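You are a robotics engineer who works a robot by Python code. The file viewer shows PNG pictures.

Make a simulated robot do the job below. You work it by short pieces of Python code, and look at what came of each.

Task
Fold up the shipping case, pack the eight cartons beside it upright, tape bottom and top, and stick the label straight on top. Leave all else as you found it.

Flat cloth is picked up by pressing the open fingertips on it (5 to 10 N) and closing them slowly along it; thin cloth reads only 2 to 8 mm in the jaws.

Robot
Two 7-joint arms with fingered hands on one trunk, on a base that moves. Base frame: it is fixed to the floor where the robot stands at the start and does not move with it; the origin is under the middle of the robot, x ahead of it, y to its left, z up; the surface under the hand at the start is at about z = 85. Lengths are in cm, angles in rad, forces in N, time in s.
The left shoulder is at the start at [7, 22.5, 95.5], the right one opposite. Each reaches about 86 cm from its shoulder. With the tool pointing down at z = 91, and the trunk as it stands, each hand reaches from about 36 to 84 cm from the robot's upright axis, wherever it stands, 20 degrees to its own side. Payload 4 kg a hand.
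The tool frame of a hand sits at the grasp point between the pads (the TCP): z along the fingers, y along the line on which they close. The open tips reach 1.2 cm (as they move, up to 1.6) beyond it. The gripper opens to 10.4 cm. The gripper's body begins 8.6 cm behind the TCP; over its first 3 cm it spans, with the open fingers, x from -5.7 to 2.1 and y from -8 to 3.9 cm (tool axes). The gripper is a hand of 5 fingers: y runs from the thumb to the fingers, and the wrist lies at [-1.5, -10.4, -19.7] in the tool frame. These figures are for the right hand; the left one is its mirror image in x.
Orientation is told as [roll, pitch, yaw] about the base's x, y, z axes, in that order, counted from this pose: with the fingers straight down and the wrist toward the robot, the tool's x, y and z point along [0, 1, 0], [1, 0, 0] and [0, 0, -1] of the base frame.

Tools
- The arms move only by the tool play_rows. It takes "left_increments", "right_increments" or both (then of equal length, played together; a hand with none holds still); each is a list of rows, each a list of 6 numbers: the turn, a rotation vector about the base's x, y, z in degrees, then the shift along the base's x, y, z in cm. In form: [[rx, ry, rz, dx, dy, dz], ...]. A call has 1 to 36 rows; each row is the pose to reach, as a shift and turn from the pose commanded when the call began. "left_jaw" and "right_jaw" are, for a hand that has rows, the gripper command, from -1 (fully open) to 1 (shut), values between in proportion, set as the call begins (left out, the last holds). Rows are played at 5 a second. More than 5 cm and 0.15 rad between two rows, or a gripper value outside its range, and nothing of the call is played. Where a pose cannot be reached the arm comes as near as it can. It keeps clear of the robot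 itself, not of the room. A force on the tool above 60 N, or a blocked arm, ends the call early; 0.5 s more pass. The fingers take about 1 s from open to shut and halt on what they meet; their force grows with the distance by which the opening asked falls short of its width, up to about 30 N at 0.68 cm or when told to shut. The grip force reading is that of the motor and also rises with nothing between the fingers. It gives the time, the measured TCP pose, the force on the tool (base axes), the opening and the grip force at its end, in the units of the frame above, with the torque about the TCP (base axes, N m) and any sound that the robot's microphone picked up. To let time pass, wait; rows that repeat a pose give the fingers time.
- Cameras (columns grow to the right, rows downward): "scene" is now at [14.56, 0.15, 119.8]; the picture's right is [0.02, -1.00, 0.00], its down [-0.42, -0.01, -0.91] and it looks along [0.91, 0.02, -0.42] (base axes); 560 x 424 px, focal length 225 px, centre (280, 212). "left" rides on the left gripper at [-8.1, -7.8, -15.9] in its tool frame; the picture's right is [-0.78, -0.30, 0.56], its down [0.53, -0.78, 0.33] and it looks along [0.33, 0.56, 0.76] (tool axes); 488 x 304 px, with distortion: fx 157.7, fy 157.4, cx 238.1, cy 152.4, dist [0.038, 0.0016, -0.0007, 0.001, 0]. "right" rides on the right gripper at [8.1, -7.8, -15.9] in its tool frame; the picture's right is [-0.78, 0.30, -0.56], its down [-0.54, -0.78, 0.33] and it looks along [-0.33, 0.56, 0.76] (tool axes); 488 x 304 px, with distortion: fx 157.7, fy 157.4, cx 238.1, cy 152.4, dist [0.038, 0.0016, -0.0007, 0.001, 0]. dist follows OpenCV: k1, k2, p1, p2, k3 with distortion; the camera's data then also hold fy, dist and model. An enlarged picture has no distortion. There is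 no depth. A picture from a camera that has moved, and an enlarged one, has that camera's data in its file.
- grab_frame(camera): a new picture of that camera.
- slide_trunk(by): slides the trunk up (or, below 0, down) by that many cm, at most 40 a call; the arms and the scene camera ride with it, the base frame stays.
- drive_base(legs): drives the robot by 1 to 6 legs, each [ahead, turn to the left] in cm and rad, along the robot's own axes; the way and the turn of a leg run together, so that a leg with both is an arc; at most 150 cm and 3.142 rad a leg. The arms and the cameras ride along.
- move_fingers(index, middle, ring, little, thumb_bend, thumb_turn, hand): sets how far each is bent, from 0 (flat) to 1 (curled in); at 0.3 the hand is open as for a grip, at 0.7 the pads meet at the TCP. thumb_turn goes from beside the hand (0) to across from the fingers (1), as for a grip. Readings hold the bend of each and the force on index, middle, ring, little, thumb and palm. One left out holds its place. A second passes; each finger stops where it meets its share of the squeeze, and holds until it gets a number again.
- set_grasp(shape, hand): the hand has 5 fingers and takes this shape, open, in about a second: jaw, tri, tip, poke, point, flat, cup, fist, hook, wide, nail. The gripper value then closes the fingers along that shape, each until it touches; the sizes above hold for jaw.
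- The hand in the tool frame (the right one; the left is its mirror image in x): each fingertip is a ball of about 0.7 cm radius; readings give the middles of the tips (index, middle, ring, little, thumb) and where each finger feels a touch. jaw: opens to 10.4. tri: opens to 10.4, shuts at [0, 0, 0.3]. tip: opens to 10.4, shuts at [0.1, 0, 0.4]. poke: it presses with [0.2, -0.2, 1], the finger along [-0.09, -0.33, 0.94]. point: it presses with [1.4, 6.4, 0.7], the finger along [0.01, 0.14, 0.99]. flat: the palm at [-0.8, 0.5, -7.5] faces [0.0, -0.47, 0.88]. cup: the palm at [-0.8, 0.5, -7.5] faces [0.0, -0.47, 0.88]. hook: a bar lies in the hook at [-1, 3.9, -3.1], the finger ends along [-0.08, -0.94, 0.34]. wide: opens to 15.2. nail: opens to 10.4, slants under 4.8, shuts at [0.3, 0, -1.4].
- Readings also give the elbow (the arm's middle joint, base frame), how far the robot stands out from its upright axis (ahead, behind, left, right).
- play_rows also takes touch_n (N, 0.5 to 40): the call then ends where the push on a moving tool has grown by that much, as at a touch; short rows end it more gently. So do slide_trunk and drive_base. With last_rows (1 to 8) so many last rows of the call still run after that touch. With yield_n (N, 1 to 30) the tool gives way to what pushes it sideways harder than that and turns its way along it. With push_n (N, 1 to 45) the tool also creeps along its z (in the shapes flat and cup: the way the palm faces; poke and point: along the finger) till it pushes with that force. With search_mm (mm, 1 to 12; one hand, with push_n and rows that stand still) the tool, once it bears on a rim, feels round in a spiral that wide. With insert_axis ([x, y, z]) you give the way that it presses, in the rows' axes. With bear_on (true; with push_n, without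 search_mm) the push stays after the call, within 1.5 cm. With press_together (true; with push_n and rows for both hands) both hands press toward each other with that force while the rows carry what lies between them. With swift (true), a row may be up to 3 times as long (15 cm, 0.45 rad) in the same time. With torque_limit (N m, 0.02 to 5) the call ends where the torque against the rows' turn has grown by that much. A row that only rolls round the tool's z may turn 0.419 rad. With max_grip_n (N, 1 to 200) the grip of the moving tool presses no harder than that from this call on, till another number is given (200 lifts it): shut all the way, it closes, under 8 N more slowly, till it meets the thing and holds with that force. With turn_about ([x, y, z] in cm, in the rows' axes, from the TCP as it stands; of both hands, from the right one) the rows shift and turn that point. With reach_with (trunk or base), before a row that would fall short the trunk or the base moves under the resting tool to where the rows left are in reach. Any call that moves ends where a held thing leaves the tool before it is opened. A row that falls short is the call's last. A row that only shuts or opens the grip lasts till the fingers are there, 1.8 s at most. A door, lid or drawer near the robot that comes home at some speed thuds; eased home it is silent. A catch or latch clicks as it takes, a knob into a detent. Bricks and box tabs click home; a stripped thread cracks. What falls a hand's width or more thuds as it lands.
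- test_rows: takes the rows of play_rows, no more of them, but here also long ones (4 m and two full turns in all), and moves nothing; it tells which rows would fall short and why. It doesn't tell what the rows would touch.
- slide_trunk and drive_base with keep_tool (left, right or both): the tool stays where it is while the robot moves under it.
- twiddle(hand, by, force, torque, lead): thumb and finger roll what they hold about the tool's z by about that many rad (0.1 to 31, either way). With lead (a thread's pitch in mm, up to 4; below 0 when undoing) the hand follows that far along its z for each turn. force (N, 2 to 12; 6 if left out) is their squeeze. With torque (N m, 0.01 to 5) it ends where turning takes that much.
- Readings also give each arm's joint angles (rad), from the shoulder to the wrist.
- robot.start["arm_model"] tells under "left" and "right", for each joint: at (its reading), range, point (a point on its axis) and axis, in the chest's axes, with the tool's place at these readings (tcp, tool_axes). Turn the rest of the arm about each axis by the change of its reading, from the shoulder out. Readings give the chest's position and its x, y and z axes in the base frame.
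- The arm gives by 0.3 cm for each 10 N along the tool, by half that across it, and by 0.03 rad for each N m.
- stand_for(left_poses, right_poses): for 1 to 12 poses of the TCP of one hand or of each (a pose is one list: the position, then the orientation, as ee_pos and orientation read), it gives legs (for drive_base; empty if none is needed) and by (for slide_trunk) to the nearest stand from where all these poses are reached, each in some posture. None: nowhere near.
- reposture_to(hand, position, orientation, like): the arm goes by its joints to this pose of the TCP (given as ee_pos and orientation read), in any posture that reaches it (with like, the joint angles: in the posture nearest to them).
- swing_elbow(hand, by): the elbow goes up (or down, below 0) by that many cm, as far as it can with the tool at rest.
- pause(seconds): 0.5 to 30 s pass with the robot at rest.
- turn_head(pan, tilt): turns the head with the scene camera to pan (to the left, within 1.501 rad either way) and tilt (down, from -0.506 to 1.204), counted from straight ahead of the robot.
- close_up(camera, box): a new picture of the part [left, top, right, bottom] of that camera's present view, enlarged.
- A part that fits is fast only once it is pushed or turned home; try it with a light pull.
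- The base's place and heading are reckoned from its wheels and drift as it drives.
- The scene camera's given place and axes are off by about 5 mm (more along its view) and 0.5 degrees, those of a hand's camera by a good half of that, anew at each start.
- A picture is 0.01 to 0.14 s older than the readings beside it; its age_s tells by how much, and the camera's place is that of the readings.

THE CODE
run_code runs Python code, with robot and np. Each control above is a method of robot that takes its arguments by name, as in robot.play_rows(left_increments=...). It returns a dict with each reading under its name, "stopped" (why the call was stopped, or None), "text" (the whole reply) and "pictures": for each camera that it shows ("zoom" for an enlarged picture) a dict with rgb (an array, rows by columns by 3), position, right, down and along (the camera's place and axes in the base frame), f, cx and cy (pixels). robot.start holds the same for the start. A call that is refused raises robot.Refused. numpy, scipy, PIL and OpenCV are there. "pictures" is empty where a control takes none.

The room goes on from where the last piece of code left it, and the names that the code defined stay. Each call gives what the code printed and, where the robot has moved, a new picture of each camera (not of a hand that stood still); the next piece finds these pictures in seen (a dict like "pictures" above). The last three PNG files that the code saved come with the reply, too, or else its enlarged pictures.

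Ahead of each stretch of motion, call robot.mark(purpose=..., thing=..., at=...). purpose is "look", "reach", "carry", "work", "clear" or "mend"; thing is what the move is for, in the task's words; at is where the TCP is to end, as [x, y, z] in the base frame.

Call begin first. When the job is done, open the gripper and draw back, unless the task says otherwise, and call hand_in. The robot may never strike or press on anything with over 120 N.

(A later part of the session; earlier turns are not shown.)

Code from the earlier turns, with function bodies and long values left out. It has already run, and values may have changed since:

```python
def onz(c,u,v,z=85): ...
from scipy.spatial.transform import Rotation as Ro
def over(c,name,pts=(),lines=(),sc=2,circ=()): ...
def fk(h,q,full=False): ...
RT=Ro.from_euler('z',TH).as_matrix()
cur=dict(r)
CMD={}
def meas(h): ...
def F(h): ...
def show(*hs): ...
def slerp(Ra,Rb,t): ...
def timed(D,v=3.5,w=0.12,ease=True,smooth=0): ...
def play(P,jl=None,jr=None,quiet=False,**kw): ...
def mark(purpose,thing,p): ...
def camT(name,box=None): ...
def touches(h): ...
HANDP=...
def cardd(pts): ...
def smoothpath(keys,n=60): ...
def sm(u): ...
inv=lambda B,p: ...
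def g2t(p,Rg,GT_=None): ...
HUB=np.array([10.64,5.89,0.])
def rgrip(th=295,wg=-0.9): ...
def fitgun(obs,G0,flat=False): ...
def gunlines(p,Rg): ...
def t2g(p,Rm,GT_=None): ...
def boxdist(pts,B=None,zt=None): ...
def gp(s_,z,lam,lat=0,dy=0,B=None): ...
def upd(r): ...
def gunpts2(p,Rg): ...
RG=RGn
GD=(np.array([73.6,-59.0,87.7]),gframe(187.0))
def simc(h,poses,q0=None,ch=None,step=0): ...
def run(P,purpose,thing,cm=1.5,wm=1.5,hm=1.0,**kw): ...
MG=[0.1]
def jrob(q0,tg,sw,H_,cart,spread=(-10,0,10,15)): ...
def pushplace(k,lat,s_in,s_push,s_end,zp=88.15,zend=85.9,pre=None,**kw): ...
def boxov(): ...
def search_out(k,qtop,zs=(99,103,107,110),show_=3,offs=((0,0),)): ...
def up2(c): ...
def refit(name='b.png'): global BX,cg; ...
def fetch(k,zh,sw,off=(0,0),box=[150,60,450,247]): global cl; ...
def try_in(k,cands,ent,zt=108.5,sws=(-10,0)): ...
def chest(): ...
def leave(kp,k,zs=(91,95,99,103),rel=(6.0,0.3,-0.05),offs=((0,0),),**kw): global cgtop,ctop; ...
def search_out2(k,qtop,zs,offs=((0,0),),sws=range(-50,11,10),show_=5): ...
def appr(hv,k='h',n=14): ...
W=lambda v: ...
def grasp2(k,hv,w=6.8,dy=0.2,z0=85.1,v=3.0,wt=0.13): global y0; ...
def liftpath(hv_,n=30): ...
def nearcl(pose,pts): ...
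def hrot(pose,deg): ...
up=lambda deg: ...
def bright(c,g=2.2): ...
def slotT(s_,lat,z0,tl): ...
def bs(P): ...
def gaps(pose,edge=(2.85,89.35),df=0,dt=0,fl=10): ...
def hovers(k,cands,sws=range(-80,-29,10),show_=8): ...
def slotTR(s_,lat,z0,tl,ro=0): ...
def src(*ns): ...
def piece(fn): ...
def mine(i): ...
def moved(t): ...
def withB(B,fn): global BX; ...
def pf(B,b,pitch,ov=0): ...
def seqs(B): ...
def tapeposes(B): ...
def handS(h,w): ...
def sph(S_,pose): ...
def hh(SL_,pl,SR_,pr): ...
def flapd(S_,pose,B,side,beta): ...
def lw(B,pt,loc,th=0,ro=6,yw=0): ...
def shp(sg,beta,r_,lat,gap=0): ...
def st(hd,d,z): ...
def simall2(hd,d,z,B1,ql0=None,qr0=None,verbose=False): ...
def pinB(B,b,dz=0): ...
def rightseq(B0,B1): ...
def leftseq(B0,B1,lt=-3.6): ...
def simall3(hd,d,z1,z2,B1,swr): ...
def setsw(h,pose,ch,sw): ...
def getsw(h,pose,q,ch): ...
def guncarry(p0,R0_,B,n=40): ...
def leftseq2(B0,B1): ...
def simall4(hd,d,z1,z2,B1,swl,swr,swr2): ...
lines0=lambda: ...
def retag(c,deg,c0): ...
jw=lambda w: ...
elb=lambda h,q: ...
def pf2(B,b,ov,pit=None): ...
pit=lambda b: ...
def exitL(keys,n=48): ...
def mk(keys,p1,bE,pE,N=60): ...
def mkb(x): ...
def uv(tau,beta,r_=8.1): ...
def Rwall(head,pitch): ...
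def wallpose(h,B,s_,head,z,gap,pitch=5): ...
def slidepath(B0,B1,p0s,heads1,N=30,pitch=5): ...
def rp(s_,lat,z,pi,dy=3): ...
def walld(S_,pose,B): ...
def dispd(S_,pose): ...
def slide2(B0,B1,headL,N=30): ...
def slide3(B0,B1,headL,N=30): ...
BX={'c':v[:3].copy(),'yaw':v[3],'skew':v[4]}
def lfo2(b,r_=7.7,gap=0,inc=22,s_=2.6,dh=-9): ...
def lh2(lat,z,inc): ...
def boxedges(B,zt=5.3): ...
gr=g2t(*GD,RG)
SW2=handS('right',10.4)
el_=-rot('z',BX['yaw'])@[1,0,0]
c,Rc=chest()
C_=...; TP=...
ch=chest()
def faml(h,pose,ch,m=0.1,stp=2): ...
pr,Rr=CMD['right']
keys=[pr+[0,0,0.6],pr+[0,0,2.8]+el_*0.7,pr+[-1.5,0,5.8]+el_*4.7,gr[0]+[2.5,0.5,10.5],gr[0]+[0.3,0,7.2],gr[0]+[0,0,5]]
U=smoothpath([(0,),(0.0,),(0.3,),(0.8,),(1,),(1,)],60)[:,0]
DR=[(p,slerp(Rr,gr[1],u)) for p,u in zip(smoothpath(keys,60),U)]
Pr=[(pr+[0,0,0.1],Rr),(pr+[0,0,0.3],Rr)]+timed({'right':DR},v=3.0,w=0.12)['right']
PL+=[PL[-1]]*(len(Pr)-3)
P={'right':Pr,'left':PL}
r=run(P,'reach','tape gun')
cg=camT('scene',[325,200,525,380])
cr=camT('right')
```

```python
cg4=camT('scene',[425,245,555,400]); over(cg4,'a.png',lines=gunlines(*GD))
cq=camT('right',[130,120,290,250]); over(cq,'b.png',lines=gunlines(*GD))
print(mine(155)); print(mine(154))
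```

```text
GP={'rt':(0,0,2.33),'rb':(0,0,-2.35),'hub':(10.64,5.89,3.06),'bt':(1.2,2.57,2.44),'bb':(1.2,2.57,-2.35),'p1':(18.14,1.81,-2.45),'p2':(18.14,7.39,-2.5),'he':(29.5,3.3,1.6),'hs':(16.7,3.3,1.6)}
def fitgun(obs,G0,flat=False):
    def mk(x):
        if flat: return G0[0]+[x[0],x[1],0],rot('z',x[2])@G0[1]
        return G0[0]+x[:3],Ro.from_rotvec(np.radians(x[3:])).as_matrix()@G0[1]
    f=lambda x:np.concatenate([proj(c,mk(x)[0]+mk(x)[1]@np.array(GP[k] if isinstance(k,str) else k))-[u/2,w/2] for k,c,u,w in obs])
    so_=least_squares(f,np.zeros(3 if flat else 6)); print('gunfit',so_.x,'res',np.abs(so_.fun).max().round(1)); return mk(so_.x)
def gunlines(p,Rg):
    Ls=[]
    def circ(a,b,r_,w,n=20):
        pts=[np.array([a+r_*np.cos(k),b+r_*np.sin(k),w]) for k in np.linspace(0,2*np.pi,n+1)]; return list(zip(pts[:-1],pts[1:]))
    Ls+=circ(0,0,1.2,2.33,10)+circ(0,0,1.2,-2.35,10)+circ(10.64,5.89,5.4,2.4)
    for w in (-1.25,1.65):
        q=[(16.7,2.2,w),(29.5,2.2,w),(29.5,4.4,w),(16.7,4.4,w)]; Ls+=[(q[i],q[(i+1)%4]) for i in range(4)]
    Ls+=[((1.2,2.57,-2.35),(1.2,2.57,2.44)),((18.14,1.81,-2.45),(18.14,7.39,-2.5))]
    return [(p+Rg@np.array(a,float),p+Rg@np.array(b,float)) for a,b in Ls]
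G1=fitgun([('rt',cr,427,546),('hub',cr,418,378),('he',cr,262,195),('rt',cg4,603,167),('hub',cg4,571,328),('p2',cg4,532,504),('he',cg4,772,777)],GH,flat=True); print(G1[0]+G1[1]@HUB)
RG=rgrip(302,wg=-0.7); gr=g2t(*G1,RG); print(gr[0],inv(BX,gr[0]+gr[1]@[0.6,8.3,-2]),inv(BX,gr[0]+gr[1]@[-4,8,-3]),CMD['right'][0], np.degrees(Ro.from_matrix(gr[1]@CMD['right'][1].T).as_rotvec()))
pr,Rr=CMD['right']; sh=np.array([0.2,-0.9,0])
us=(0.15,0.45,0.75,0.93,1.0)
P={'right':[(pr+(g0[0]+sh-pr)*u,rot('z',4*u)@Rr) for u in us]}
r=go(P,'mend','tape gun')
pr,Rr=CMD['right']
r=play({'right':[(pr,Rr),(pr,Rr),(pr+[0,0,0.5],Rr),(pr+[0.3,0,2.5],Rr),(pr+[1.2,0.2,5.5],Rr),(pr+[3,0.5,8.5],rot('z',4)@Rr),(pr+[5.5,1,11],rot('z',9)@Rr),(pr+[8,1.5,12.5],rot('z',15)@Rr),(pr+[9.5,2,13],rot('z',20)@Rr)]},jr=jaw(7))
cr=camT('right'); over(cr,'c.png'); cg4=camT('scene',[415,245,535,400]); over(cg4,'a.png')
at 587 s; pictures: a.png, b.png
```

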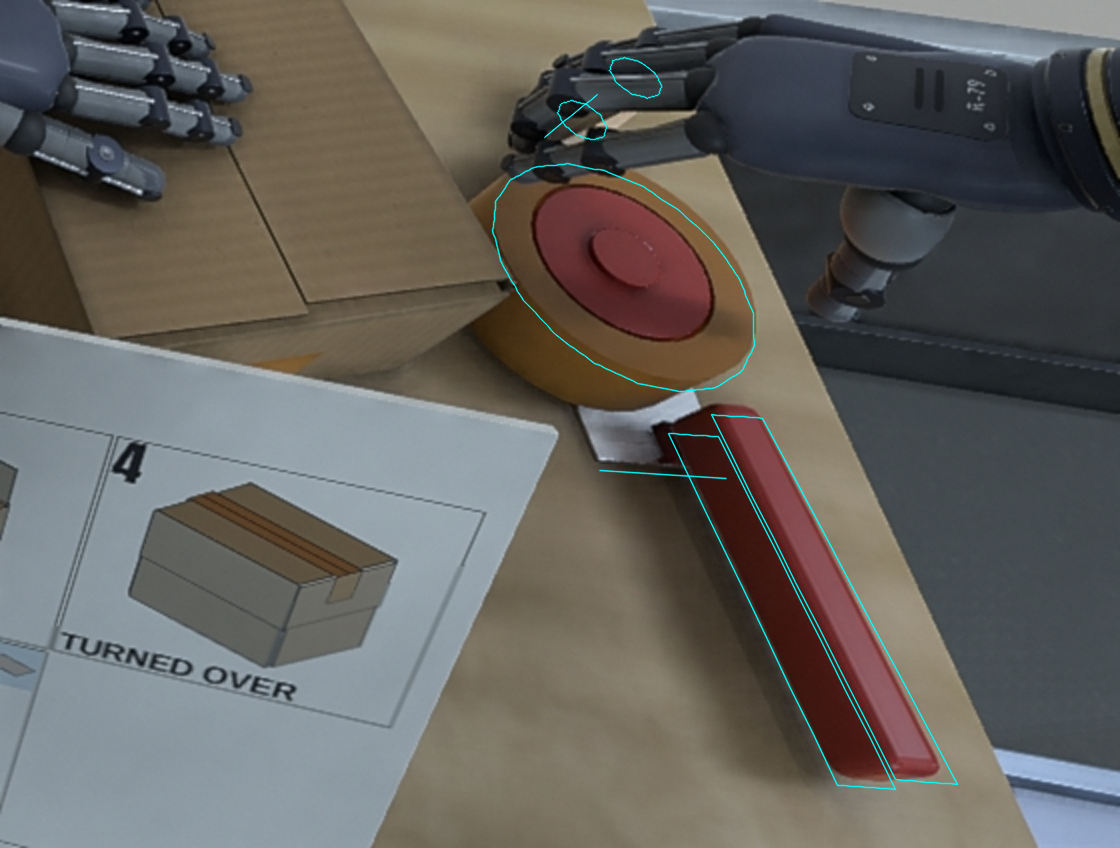

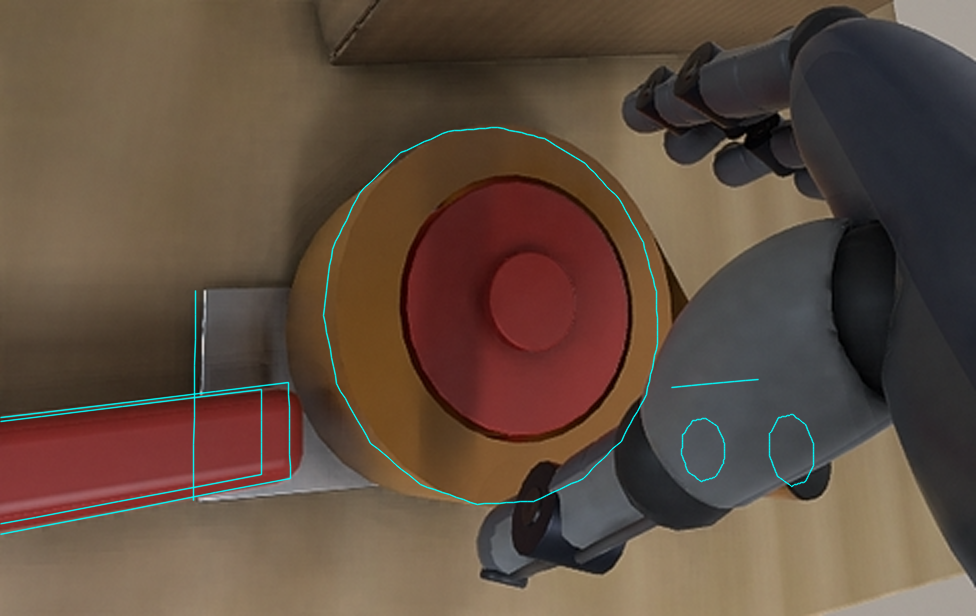

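```python
G3=fitgun([('hub',cq,533,301),('p2',cq,205,290),('p1',cq,200,499),('hub',cg4,627,257),('p2',cg4,597,460),('he',cg4,920,762)],GD,flat=True); print(G3)
RGold=RG
RGn=rgrip(302,wg=-0.7)
print('old RG',RGold[0],'hub in tool (old)',RGold[1].T@(HUB-RGold[0]),'new',RGn[1].T@(HUB-RGn[0]))
gr=g2t(*G3,RGn); print(gr[0], np.degrees(Ro.from_matrix(gr[1]@CMD['right'][1].T).as_rotvec()))
print(inv(BX,gr[0]), walld(handS('right',13.2),gr,BX))
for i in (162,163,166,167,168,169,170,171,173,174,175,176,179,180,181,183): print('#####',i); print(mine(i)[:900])
```

```text
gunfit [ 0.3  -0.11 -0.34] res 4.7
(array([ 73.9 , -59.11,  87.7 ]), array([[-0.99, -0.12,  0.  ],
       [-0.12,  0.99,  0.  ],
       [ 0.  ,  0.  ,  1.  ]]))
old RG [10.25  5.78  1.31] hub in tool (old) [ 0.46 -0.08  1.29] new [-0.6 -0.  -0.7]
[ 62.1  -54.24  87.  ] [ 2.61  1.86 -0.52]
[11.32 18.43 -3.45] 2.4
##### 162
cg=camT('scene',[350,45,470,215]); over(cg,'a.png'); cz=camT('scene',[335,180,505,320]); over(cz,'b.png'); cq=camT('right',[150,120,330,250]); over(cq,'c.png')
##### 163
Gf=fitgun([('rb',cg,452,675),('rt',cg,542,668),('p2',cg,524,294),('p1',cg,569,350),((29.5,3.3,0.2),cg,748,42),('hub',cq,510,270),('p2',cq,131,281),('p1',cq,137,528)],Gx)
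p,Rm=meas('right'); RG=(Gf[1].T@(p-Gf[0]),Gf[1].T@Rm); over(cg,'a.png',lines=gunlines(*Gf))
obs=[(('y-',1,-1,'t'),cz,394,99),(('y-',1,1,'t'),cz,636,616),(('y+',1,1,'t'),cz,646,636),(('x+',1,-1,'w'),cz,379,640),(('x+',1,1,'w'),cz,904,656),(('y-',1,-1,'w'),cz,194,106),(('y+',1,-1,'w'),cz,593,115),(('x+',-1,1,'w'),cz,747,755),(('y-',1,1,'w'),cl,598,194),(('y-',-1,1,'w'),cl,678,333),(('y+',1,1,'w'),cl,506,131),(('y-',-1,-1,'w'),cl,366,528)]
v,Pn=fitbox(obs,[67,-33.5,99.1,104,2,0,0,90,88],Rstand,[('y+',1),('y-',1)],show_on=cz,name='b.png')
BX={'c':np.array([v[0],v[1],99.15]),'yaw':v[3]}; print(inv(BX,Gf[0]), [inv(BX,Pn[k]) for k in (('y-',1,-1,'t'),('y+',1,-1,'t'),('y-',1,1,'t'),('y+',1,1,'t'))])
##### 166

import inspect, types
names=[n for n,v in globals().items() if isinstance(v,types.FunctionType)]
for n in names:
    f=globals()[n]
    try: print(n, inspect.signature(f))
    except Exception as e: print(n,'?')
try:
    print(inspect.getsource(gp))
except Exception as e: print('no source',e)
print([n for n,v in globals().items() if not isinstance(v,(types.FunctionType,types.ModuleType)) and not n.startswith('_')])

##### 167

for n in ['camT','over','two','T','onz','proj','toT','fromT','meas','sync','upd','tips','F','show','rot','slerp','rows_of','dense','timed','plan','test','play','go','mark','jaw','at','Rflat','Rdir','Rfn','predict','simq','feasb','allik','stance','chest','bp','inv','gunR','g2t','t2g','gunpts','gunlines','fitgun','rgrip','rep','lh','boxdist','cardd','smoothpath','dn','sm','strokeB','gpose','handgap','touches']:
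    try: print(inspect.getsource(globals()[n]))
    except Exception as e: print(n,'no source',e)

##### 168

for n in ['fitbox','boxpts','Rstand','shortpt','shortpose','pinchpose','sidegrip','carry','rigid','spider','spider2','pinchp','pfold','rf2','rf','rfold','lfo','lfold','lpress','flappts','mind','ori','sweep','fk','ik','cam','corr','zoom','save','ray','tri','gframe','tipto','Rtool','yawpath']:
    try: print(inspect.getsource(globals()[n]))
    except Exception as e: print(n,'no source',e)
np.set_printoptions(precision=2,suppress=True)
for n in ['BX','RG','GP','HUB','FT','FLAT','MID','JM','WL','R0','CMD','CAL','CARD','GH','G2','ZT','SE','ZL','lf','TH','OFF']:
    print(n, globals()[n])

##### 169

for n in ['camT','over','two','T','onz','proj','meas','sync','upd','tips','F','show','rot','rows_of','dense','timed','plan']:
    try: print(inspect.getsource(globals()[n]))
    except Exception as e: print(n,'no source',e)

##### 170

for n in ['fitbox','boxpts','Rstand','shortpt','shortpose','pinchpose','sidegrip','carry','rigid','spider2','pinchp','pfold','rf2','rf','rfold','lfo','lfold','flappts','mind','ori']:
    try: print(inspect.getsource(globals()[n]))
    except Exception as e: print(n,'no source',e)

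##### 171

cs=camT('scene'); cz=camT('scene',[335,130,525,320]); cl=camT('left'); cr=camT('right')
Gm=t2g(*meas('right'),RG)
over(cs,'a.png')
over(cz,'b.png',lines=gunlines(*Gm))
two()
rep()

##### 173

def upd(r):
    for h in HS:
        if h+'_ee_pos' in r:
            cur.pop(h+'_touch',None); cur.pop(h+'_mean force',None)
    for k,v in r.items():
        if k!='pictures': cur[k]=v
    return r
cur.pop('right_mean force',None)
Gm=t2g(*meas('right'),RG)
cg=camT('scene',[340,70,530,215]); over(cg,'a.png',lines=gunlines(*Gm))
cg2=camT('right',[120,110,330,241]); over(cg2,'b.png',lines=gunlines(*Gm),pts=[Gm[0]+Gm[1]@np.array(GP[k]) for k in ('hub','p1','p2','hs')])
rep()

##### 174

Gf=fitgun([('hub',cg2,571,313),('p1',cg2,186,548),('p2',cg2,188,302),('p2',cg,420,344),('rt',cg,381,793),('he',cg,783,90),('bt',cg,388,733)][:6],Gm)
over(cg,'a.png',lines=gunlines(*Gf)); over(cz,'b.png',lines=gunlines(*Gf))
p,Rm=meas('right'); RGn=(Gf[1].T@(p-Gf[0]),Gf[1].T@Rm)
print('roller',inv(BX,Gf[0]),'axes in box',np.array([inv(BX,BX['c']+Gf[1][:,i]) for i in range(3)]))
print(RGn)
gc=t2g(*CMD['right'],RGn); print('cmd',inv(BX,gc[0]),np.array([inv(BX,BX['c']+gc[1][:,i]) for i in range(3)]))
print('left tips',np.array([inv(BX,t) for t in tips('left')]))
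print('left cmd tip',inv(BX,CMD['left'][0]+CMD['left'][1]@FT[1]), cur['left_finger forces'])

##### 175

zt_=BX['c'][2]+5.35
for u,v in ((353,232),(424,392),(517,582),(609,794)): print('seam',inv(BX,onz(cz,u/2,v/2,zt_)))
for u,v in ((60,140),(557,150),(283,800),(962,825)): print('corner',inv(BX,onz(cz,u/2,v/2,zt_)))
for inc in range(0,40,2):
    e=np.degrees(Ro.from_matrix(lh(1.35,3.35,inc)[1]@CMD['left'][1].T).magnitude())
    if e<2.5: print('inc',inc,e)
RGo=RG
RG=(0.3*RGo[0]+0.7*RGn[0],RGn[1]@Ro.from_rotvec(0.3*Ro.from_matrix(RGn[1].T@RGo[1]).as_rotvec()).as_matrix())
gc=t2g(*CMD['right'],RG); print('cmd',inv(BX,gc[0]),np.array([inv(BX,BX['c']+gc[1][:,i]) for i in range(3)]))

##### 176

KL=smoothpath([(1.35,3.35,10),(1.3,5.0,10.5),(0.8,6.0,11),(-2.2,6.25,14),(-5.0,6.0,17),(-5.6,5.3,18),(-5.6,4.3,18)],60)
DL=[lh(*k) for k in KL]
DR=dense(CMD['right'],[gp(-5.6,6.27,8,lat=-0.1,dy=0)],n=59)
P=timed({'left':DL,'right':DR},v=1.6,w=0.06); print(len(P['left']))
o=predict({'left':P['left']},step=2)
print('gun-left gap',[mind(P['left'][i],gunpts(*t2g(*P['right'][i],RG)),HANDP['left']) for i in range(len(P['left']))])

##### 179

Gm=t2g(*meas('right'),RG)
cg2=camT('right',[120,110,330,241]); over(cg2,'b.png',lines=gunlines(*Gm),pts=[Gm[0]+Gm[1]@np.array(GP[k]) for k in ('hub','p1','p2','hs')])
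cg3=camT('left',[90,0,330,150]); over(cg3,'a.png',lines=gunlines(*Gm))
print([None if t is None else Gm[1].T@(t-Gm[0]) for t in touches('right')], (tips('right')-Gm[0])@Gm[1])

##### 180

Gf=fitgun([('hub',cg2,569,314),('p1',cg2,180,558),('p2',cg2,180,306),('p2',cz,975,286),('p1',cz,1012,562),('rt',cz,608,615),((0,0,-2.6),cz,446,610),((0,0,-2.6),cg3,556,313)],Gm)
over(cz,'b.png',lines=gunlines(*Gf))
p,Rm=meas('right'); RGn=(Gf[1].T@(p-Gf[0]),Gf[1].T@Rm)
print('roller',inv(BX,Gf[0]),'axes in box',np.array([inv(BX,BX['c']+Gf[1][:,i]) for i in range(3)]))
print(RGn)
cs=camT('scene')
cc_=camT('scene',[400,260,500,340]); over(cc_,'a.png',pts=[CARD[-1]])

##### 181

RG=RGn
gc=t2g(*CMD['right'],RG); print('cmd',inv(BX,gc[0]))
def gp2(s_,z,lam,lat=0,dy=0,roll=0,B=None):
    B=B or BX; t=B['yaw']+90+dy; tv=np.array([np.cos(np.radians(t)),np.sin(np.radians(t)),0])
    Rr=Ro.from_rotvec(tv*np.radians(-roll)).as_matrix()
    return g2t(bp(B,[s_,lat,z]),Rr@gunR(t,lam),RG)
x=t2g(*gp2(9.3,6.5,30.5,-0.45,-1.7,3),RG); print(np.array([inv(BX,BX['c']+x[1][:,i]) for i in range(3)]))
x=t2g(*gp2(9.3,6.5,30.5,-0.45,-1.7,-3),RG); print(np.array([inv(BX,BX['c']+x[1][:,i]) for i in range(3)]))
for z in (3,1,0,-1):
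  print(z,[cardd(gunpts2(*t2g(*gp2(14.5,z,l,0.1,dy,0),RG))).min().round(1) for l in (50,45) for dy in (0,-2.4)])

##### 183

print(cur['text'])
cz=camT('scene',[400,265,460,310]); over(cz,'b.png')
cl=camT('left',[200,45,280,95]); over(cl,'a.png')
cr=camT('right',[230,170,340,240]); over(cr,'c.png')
at 587 s; pictures: none, as the robot has not moved
```

```python
Rt_=rgrip(302)[1]; RGn=(HUB+[0,0,1.15]-Rt_@np.array([-0.25,0,0]),Rt_)
gr=g2t(*G3,RGn); print(gr[0],CMD['right'][0],meas('right')[0])
g1=(gr[0]-[0.12,-0.05,0],gr[1])
pr,Rr=CMD['right']
Pr=[(pr+(g1[0]-pr)*np.array([a,a,b]),slerp(Rr,g1[1],a)) for a,b in ((0.3,0.03),(0.7,0.15),(1,0.4),(1,0.7),(1,0.92),(1,1))]
r=run({'right':Pr},'reach','tape gun',jr=jw(13.4))
if r is not None and not r['stopped'] and np.abs(F('right')).max()<3:
    r=play({'right':[g1]},jr=1.0); print(cur.get('right_touch'),cur['right_fingertips'],cur['right_grip_force'])
cq=camT('right',[130,120,330,260]); over(cq,'b.png',lines=gunlines(*G3))
```

```text
[ 62.42 -54.39  88.85] [ 62.73 -54.51  94.01] [ 62.96 -54.62  93.96]
right 0.1 card/wall/hand/err (16.0, 5.7, 21.1, 0.0) q_end [-0.35  0.92  0.4   1.63  1.57 -1.33 -1.22] 
r p [ 62.48 -54.19  88.81] err [ 0.18  0.15 -0.04] 0.4deg F [ 0.94 -0.45 -0.1 ] w 13.42 ff [0.0, 0.0, 0.0, 0.0, 0.0, 0.0] el [ 28.34 -62.47 108.89] q [-0.344, 0.916, 0.401, 1.639, 1.557, -1.332, -1.213]
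r p [ 62.4 -54.2  89. ] err [0.1  0.14 0.15] 0.3deg F [-0.11 -1.4   2.3 ] w 9.77 ff [16.2, 8.1, 0.6, 0.0, 27.6, 0.0] el [ 28.34 -62.47 108.89] q [-0.346, 0.918, 0.405, 1.639, 1.562, -1.337, -1.215]
[[0.72, 5.43, -1.5], [-0.97, 5.48, 0.46], [-2.66, 4.85, -0.06], None, [0.18, -5.15, -1.53]] [[0.61, 6.29, 0.02], [-1.15, 5.92, 0.4], [-2.79, 5.47, -0.02], [-4.28, 5.2, -1.6], [0.01, -5.79, 0.01]] 20.9
at 590 s; pictures: scene, right, b.png
```

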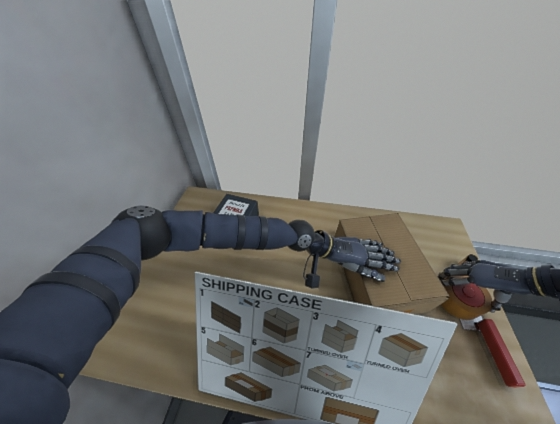

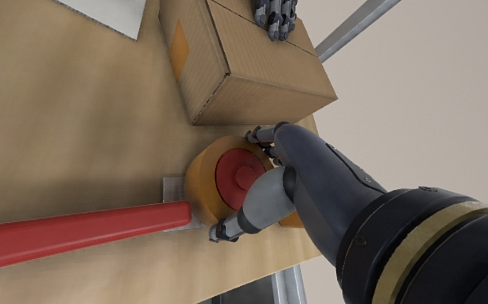

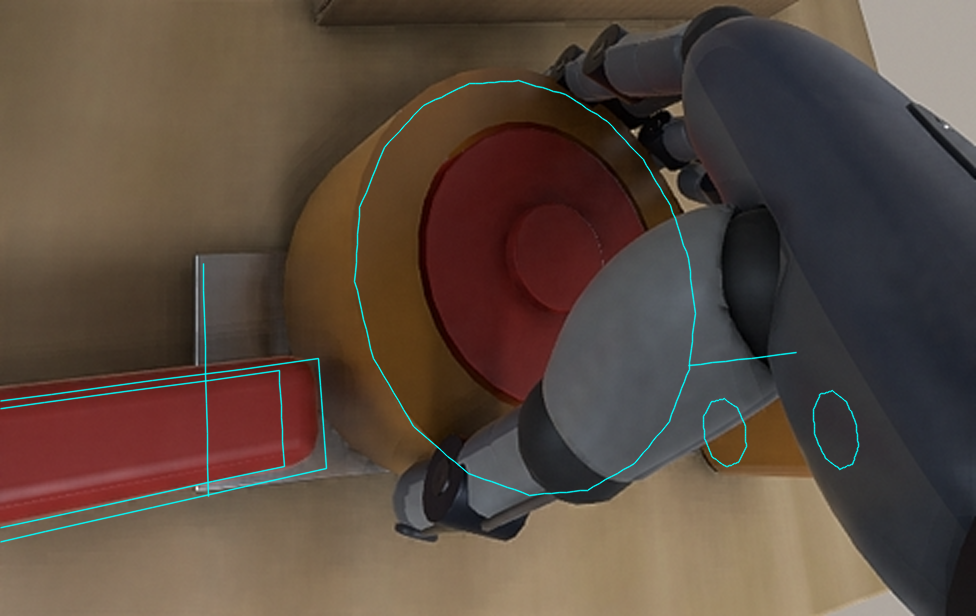

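```python
G4=fitgun([('hub',cq,556,257),('p2',cq,198,255),('p1',cq,196,490)],G3,flat=True)
p0,R0g=meas('right'); RG=(G4[1].T@(p0-G4[0]),G4[1].T@R0g); print('hub in tool',RG[1].T@(HUB-RG[0]))
g1=CMD['right']
r=play({'right':[g1]},jr=1.0,quiet=True); print(cur['right_grip_force'],cur['right_finger forces'])
if cur['right_grip_force']>18:
    r=run({'right':[(g1[0]+[0.1*z,0,z],g1[1]) for z in (0.4,1.2,2.4,3.4,3.8)]},'carry','tape gun')
    print(F('right'),meas('right')[1].T@RT.T@np.array(cur['right_torque']),cur.get('right_touch'),cur['right_grip_force'])
Gm=t2g(*meas('right'),RG)
cq=camT('right',[130,120,330,260]); over(cq,'b.png',lines=gunlines(*Gm)); cg4=camT('scene',[425,235,560,400]); over(cg4,'a.png',lines=gunlines(*Gm))
```

```text
gunfit [-0.27 -0.05 -0.73] res 1.3
hub in tool [-0.12 -0.16  1.3 ]
26.4 [20.8, 9.5, 1.9, 0.0, 35.5, 0.1]
right 0.1 card/wall/hand/err (16.1, 6.0, 21.6, 0.0) q_end [-0.35  0.96  0.46  1.68  1.6  -1.39 -1.15] 
r p [ 62.81 -54.3   92.58] err [ 0.13  0.04 -0.07] 0.5deg F [ 0.68  0.5  -3.8 ] w 9.91 ff [23.2, 12.9, 2.7, 0.1, 39.3, 0.0] el [ 28.72 -62.95 110.3 ] q [-0.351, 0.96, 0.464, 1.689, 1.595, -1.386, -1.148]
[ 0.68  0.5  -3.8 ] [-0.04 -0.04 -0.  ] [[0.76, 5.39, -1.48], [-1.05, 5.56, 0.43], [-2.54, 5.05, 0.13], None, [0.1, -5.08, -1.36]] 30.0
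at 592 s; pictures: scene, right, b.png, a.png
```

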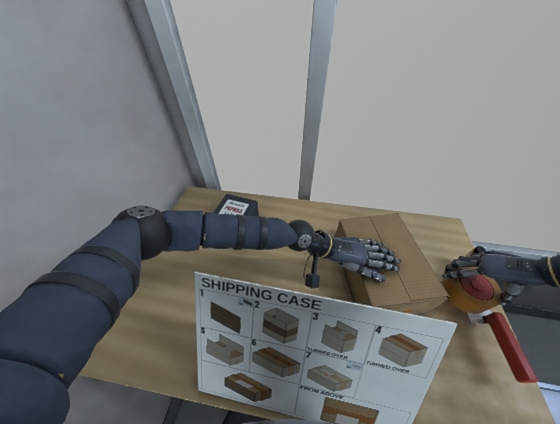

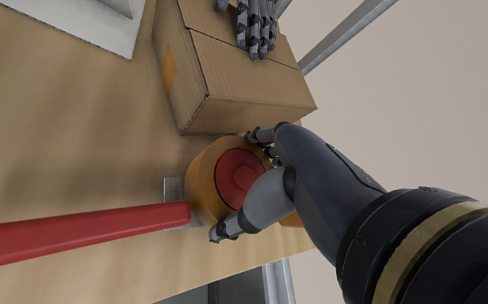

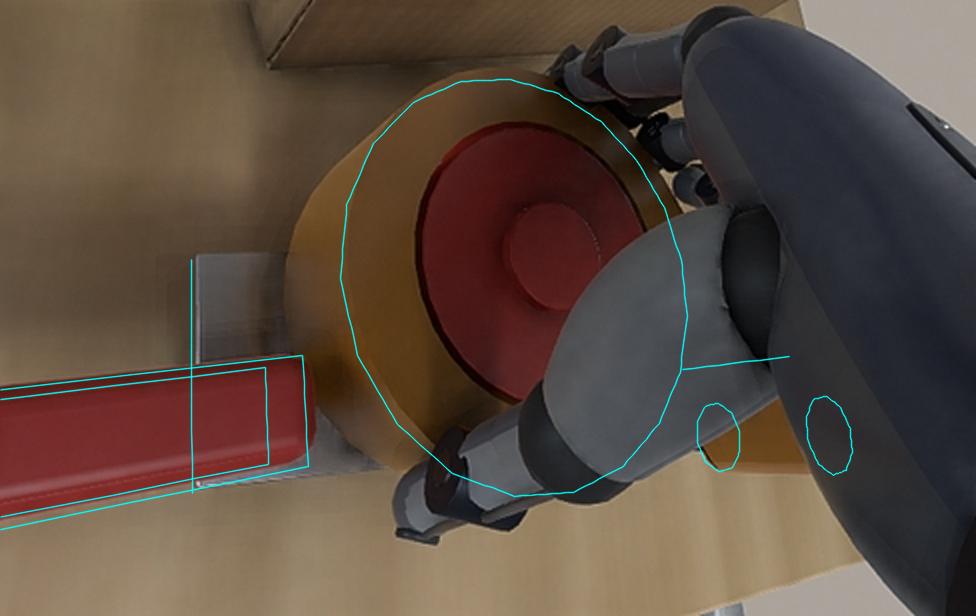

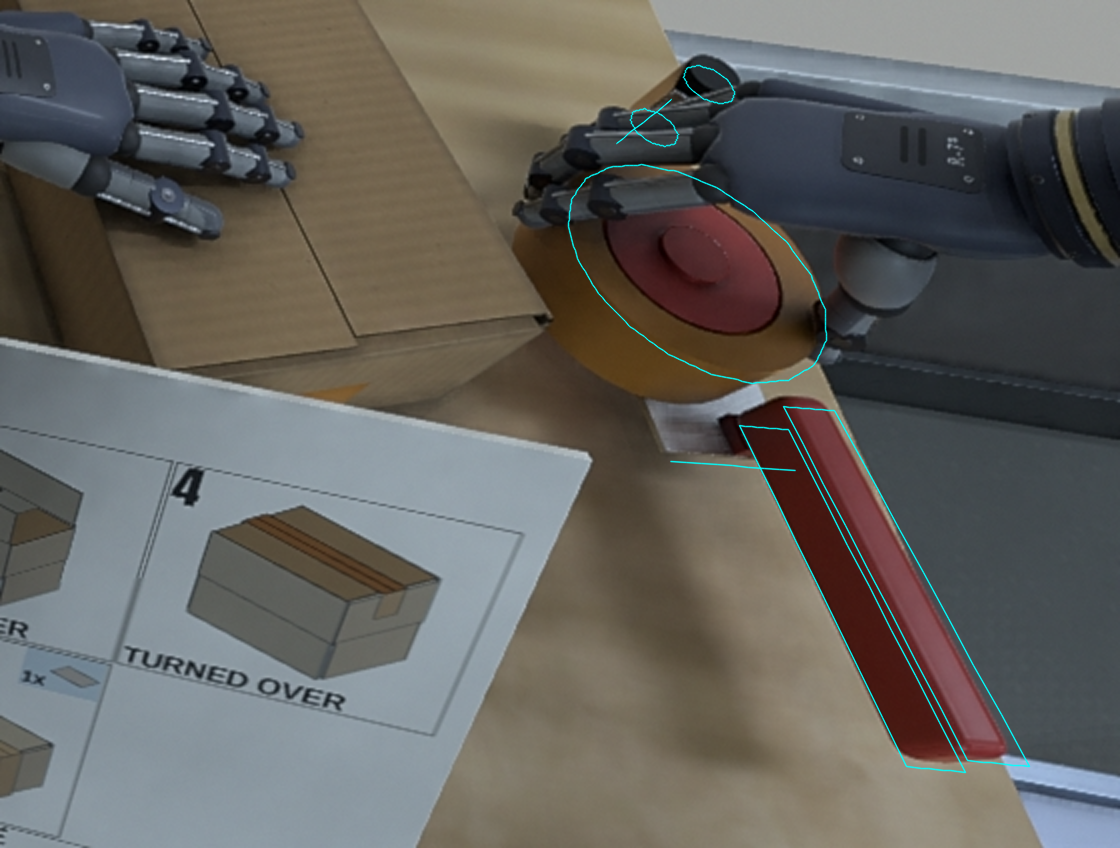

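```python
ZT=5.25
p0,R0g=CMD['right']
hv=gp(-16.3,ZT+2.2,2)
keys=[p0,p0+[1.5,0,4.5],p0+[6.5,1.5,11],p0+[14,6.5,17],hv[0]+[-2.0,-7,2.2],hv[0]]
DR=[(k_,slerp(R0g,hv[1],sm(np.clip((i/60-0.04)/0.86,0,1)))) for i,k_ in enumerate(smoothpath(keys,60))]
P=timed({'right':DR},v=3.5,w=0.125); print(len(P['right']),hv[0])
gps=[gunpts2(*t2g(*x,RG)) for x in P['right']]
cb=[round(float(boxdist(g).min()),1) for g in gps]; print('box',cb)
print('table',[round(float(g[:,2].min()-85),1) for g in gps]); print('Xmax',max(g[:,0].max() for g in gps),'card',min(cardd(g).min() for g in gps))
print('hand-box',[walld(handS('right',10.4),x,BX) for x in P['right']])
LHp=HANDP['left']@meas('left')[1].T+meas('left')[0]
print('gun-left',min(np.linalg.norm(g[:,None]-LHp[None],axis=2).min() for g in gps))
if min(cb)>1.5:
    r=run(P,'carry','tape gun')
    print(cur.get('right_touch'),cur['right_grip_force'])
    Gx=t2g(*meas('right'),RG); cg=camT('scene',[330,110,520,290]); over(cg,'a.png',lines=gunlines(*Gx)+boxedges(BX)); cq=camT('right',[120,110,330,241]); over(cq,'b.png',lines=gunlines(*Gx))
```

```text
20 [ 88.96 -28.1  108.77]
box [4.3, 4.3, 4.1, 4.3, 5.1, 6.2, 7.2, 8.0, 8.9, 9.2, 9.4, 9.2, 7.4, 4.9, 3.1, 3.2, 3.7, 4.0, 3.8, 3.6]
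table [5.2, 6.3, 6.7, 7.2, 7.6, 8.0, 8.4, 9.0, 9.8, 10.6, 11.4, 12.0, 12.5, 13.0, 13.5, 14.0, 14.5, 14.7, 13.8, 12.9]
Xmax 94.24547524884457 card 16.23158266383477
hand-box [3.6, 4.6, 5.6, 6.7, 7.8, 9.0, 10.0, 10.9, 11.6, 12.2, 12.4, 12.2, 11.6, 10.9, 10.3, 10.5, 11.3, 11.1, 10.8, 10.2]
gun-left 15.52664351495204
right 0.1 card/wall/hand/err (4.4, 1.9, 21.6, 0.0) q_end [ 0.9   0.56 -0.32  0.78  1.84 -1.35  0.57] 
r p [ 89.15 -27.93 108.73] err [ 0.2   0.16 -0.04] 0.4deg F [ 0.61  0.01 -4.2 ] w 9.92 ff [23.9, 15.9, 3.3, 0.0, 40.4, 0.0] el [ 54.37 -47.57 111.66] q [0.892, 0.553, -0.293, 0.791, 1.81, -1.347, 0.579]
[[0.64, 5.42, -1.18], [-0.98, 5.61, 0.33], [-2.64, 5.03, 0.08], None, [0.06, -5.07, -1.35]] 29.8
at 597 s; pictures: scene, right, left, a.png, b.png
```

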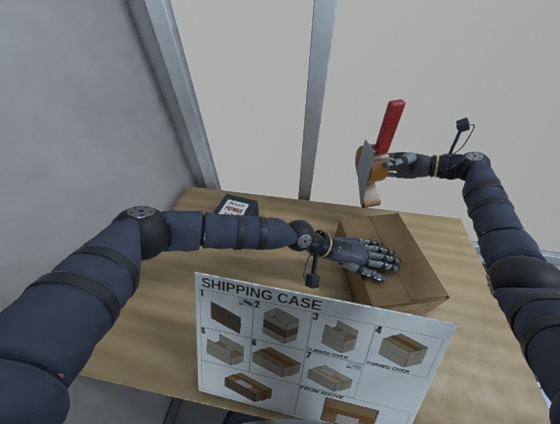

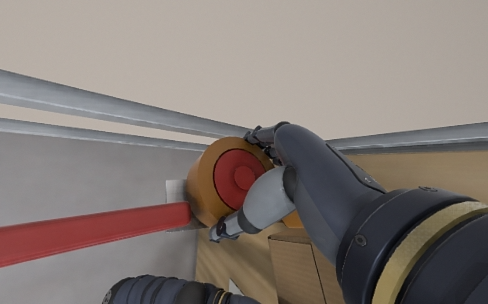

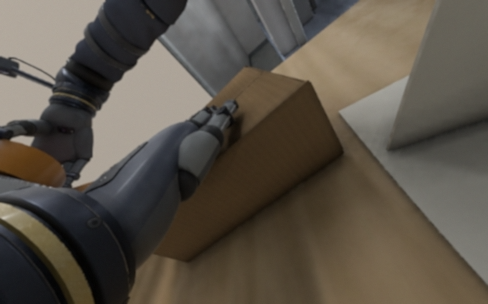

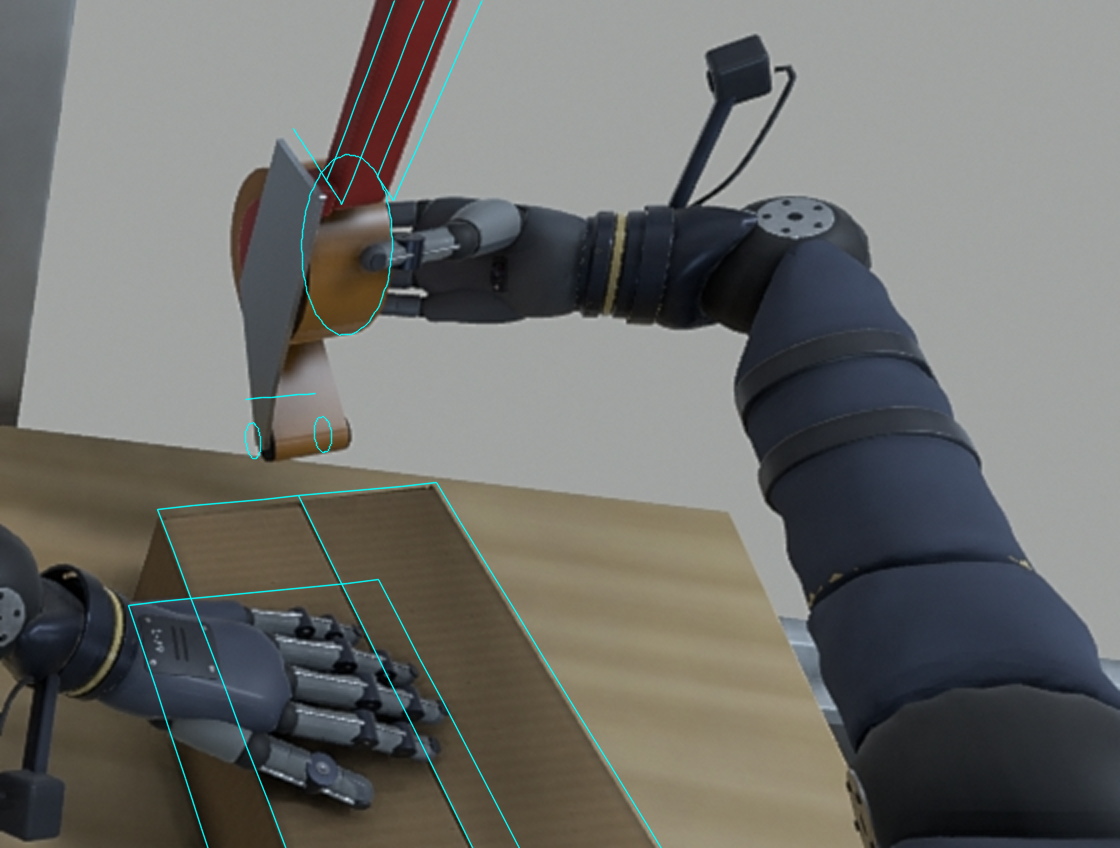

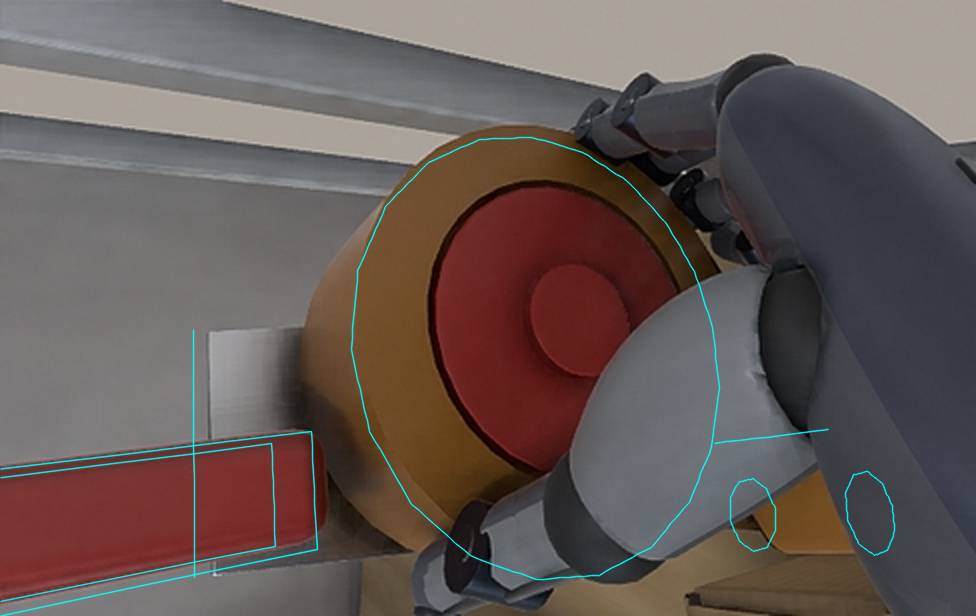

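```python
cg=camT('scene',[325,92,455,222]); over(cg,'a.png',lines=gunlines(*Gx)); cz=camT('scene',[335,180,415,240]); over(cz,'b.png')
```

```text
at 597 s; pictures: a.png, b.png
```

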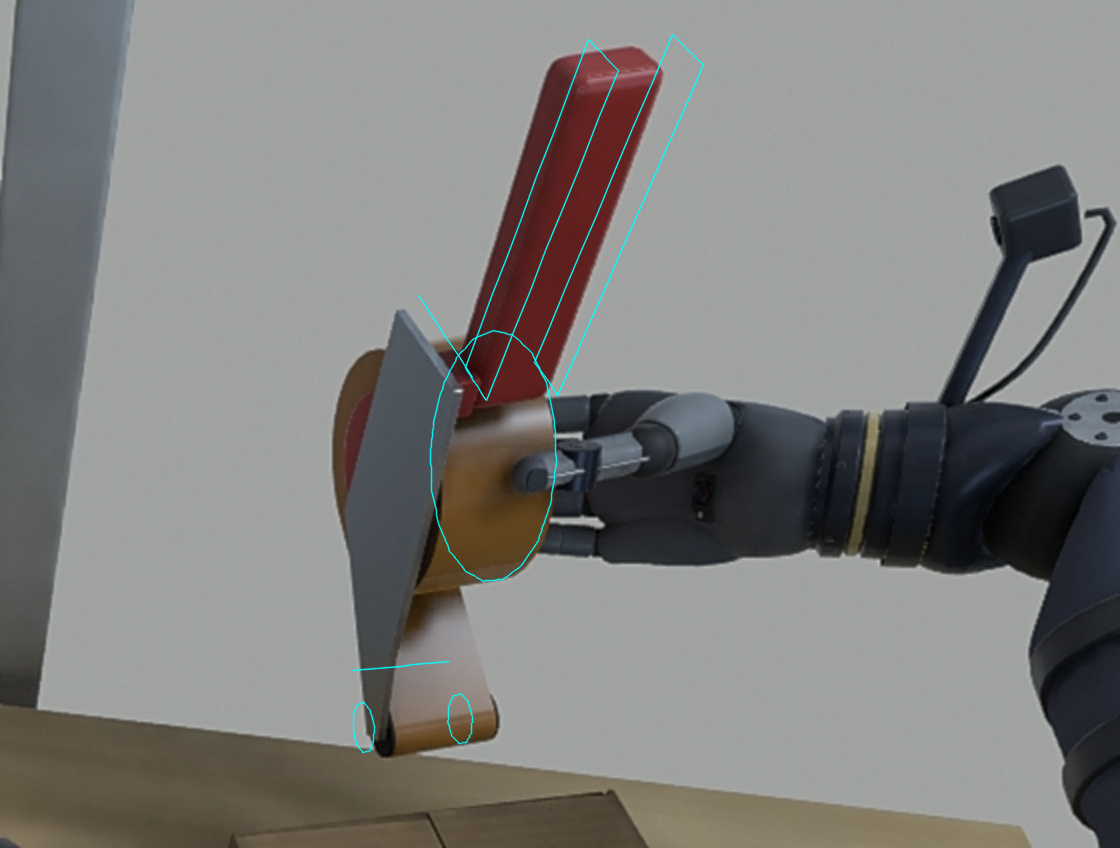

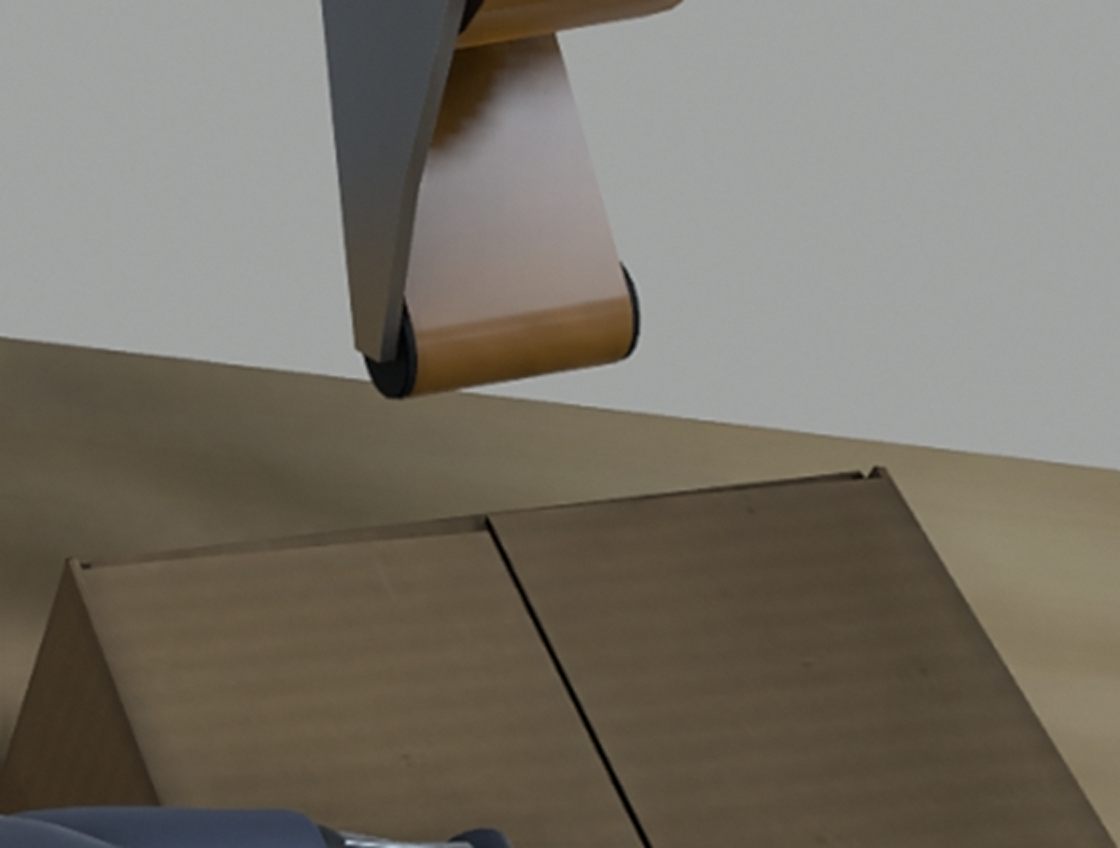

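```python
Gf=fitgun([('rb',cz,390,348),('rt',cz,614,309),('p2',cg,403,311),('p1',cg,461,391),((29.5,3.3,0.2),cg,604,66),('hub',cq,580,320),('p2',cq,209,332),('p1',cq,215,575)],Gx)
p,Rm=meas('right'); RGa=RG; RG=(Gf[1].T@(p-Gf[0]),Gf[1].T@Rm); print(RG, RGold)
over(cg,'a.png',lines=gunlines(*Gf)); over(cq,'b.png',lines=gunlines(*Gf))
print('roller',inv(BX,Gf[0]),'axes in box',np.array([inv(BX,BX['c']+Gf[1][:,i]) for i in range(3)]))
cb_=camT('scene',[325,200,465,325]); over(cb_,'c.png')
for u,v in ((488,518),(648,846),(68,558),(884,466)): print('far',inv(BX,onz(cz,u/2,v/2,90.45+5.1)))
```

```text
gunfit [ 0.34 -1.18 -0.24 -4.55 -1.07  2.12] res 4.3
(array([10.88,  6.04,  1.19]), array([[ 0.86, -0.51,  0.08],
       [ 0.51,  0.86,  0.04],
       [ 0.09, -0.01, -1.  ]])) (array([10.25,  5.78,  1.31]), array([[ 0.85, -0.53, -0.03],
       [ 0.53,  0.85, -0.05],
       [-0.05, -0.03, -1.  ]]))
roller [-16.52   1.16   7.17] axes in box [[ 0.03 -0.09  1.  ]
 [-1.   -0.03  0.03]
 [-0.03  1.    0.09]]
far [-12.86   0.04   5.1 ]
far [-4.28 -0.01  5.1 ]
far [-12.86  -9.32   5.1 ]
far [-13.26   9.22   5.1 ]
at 597 s; pictures: a.png, b.png, c.png
```

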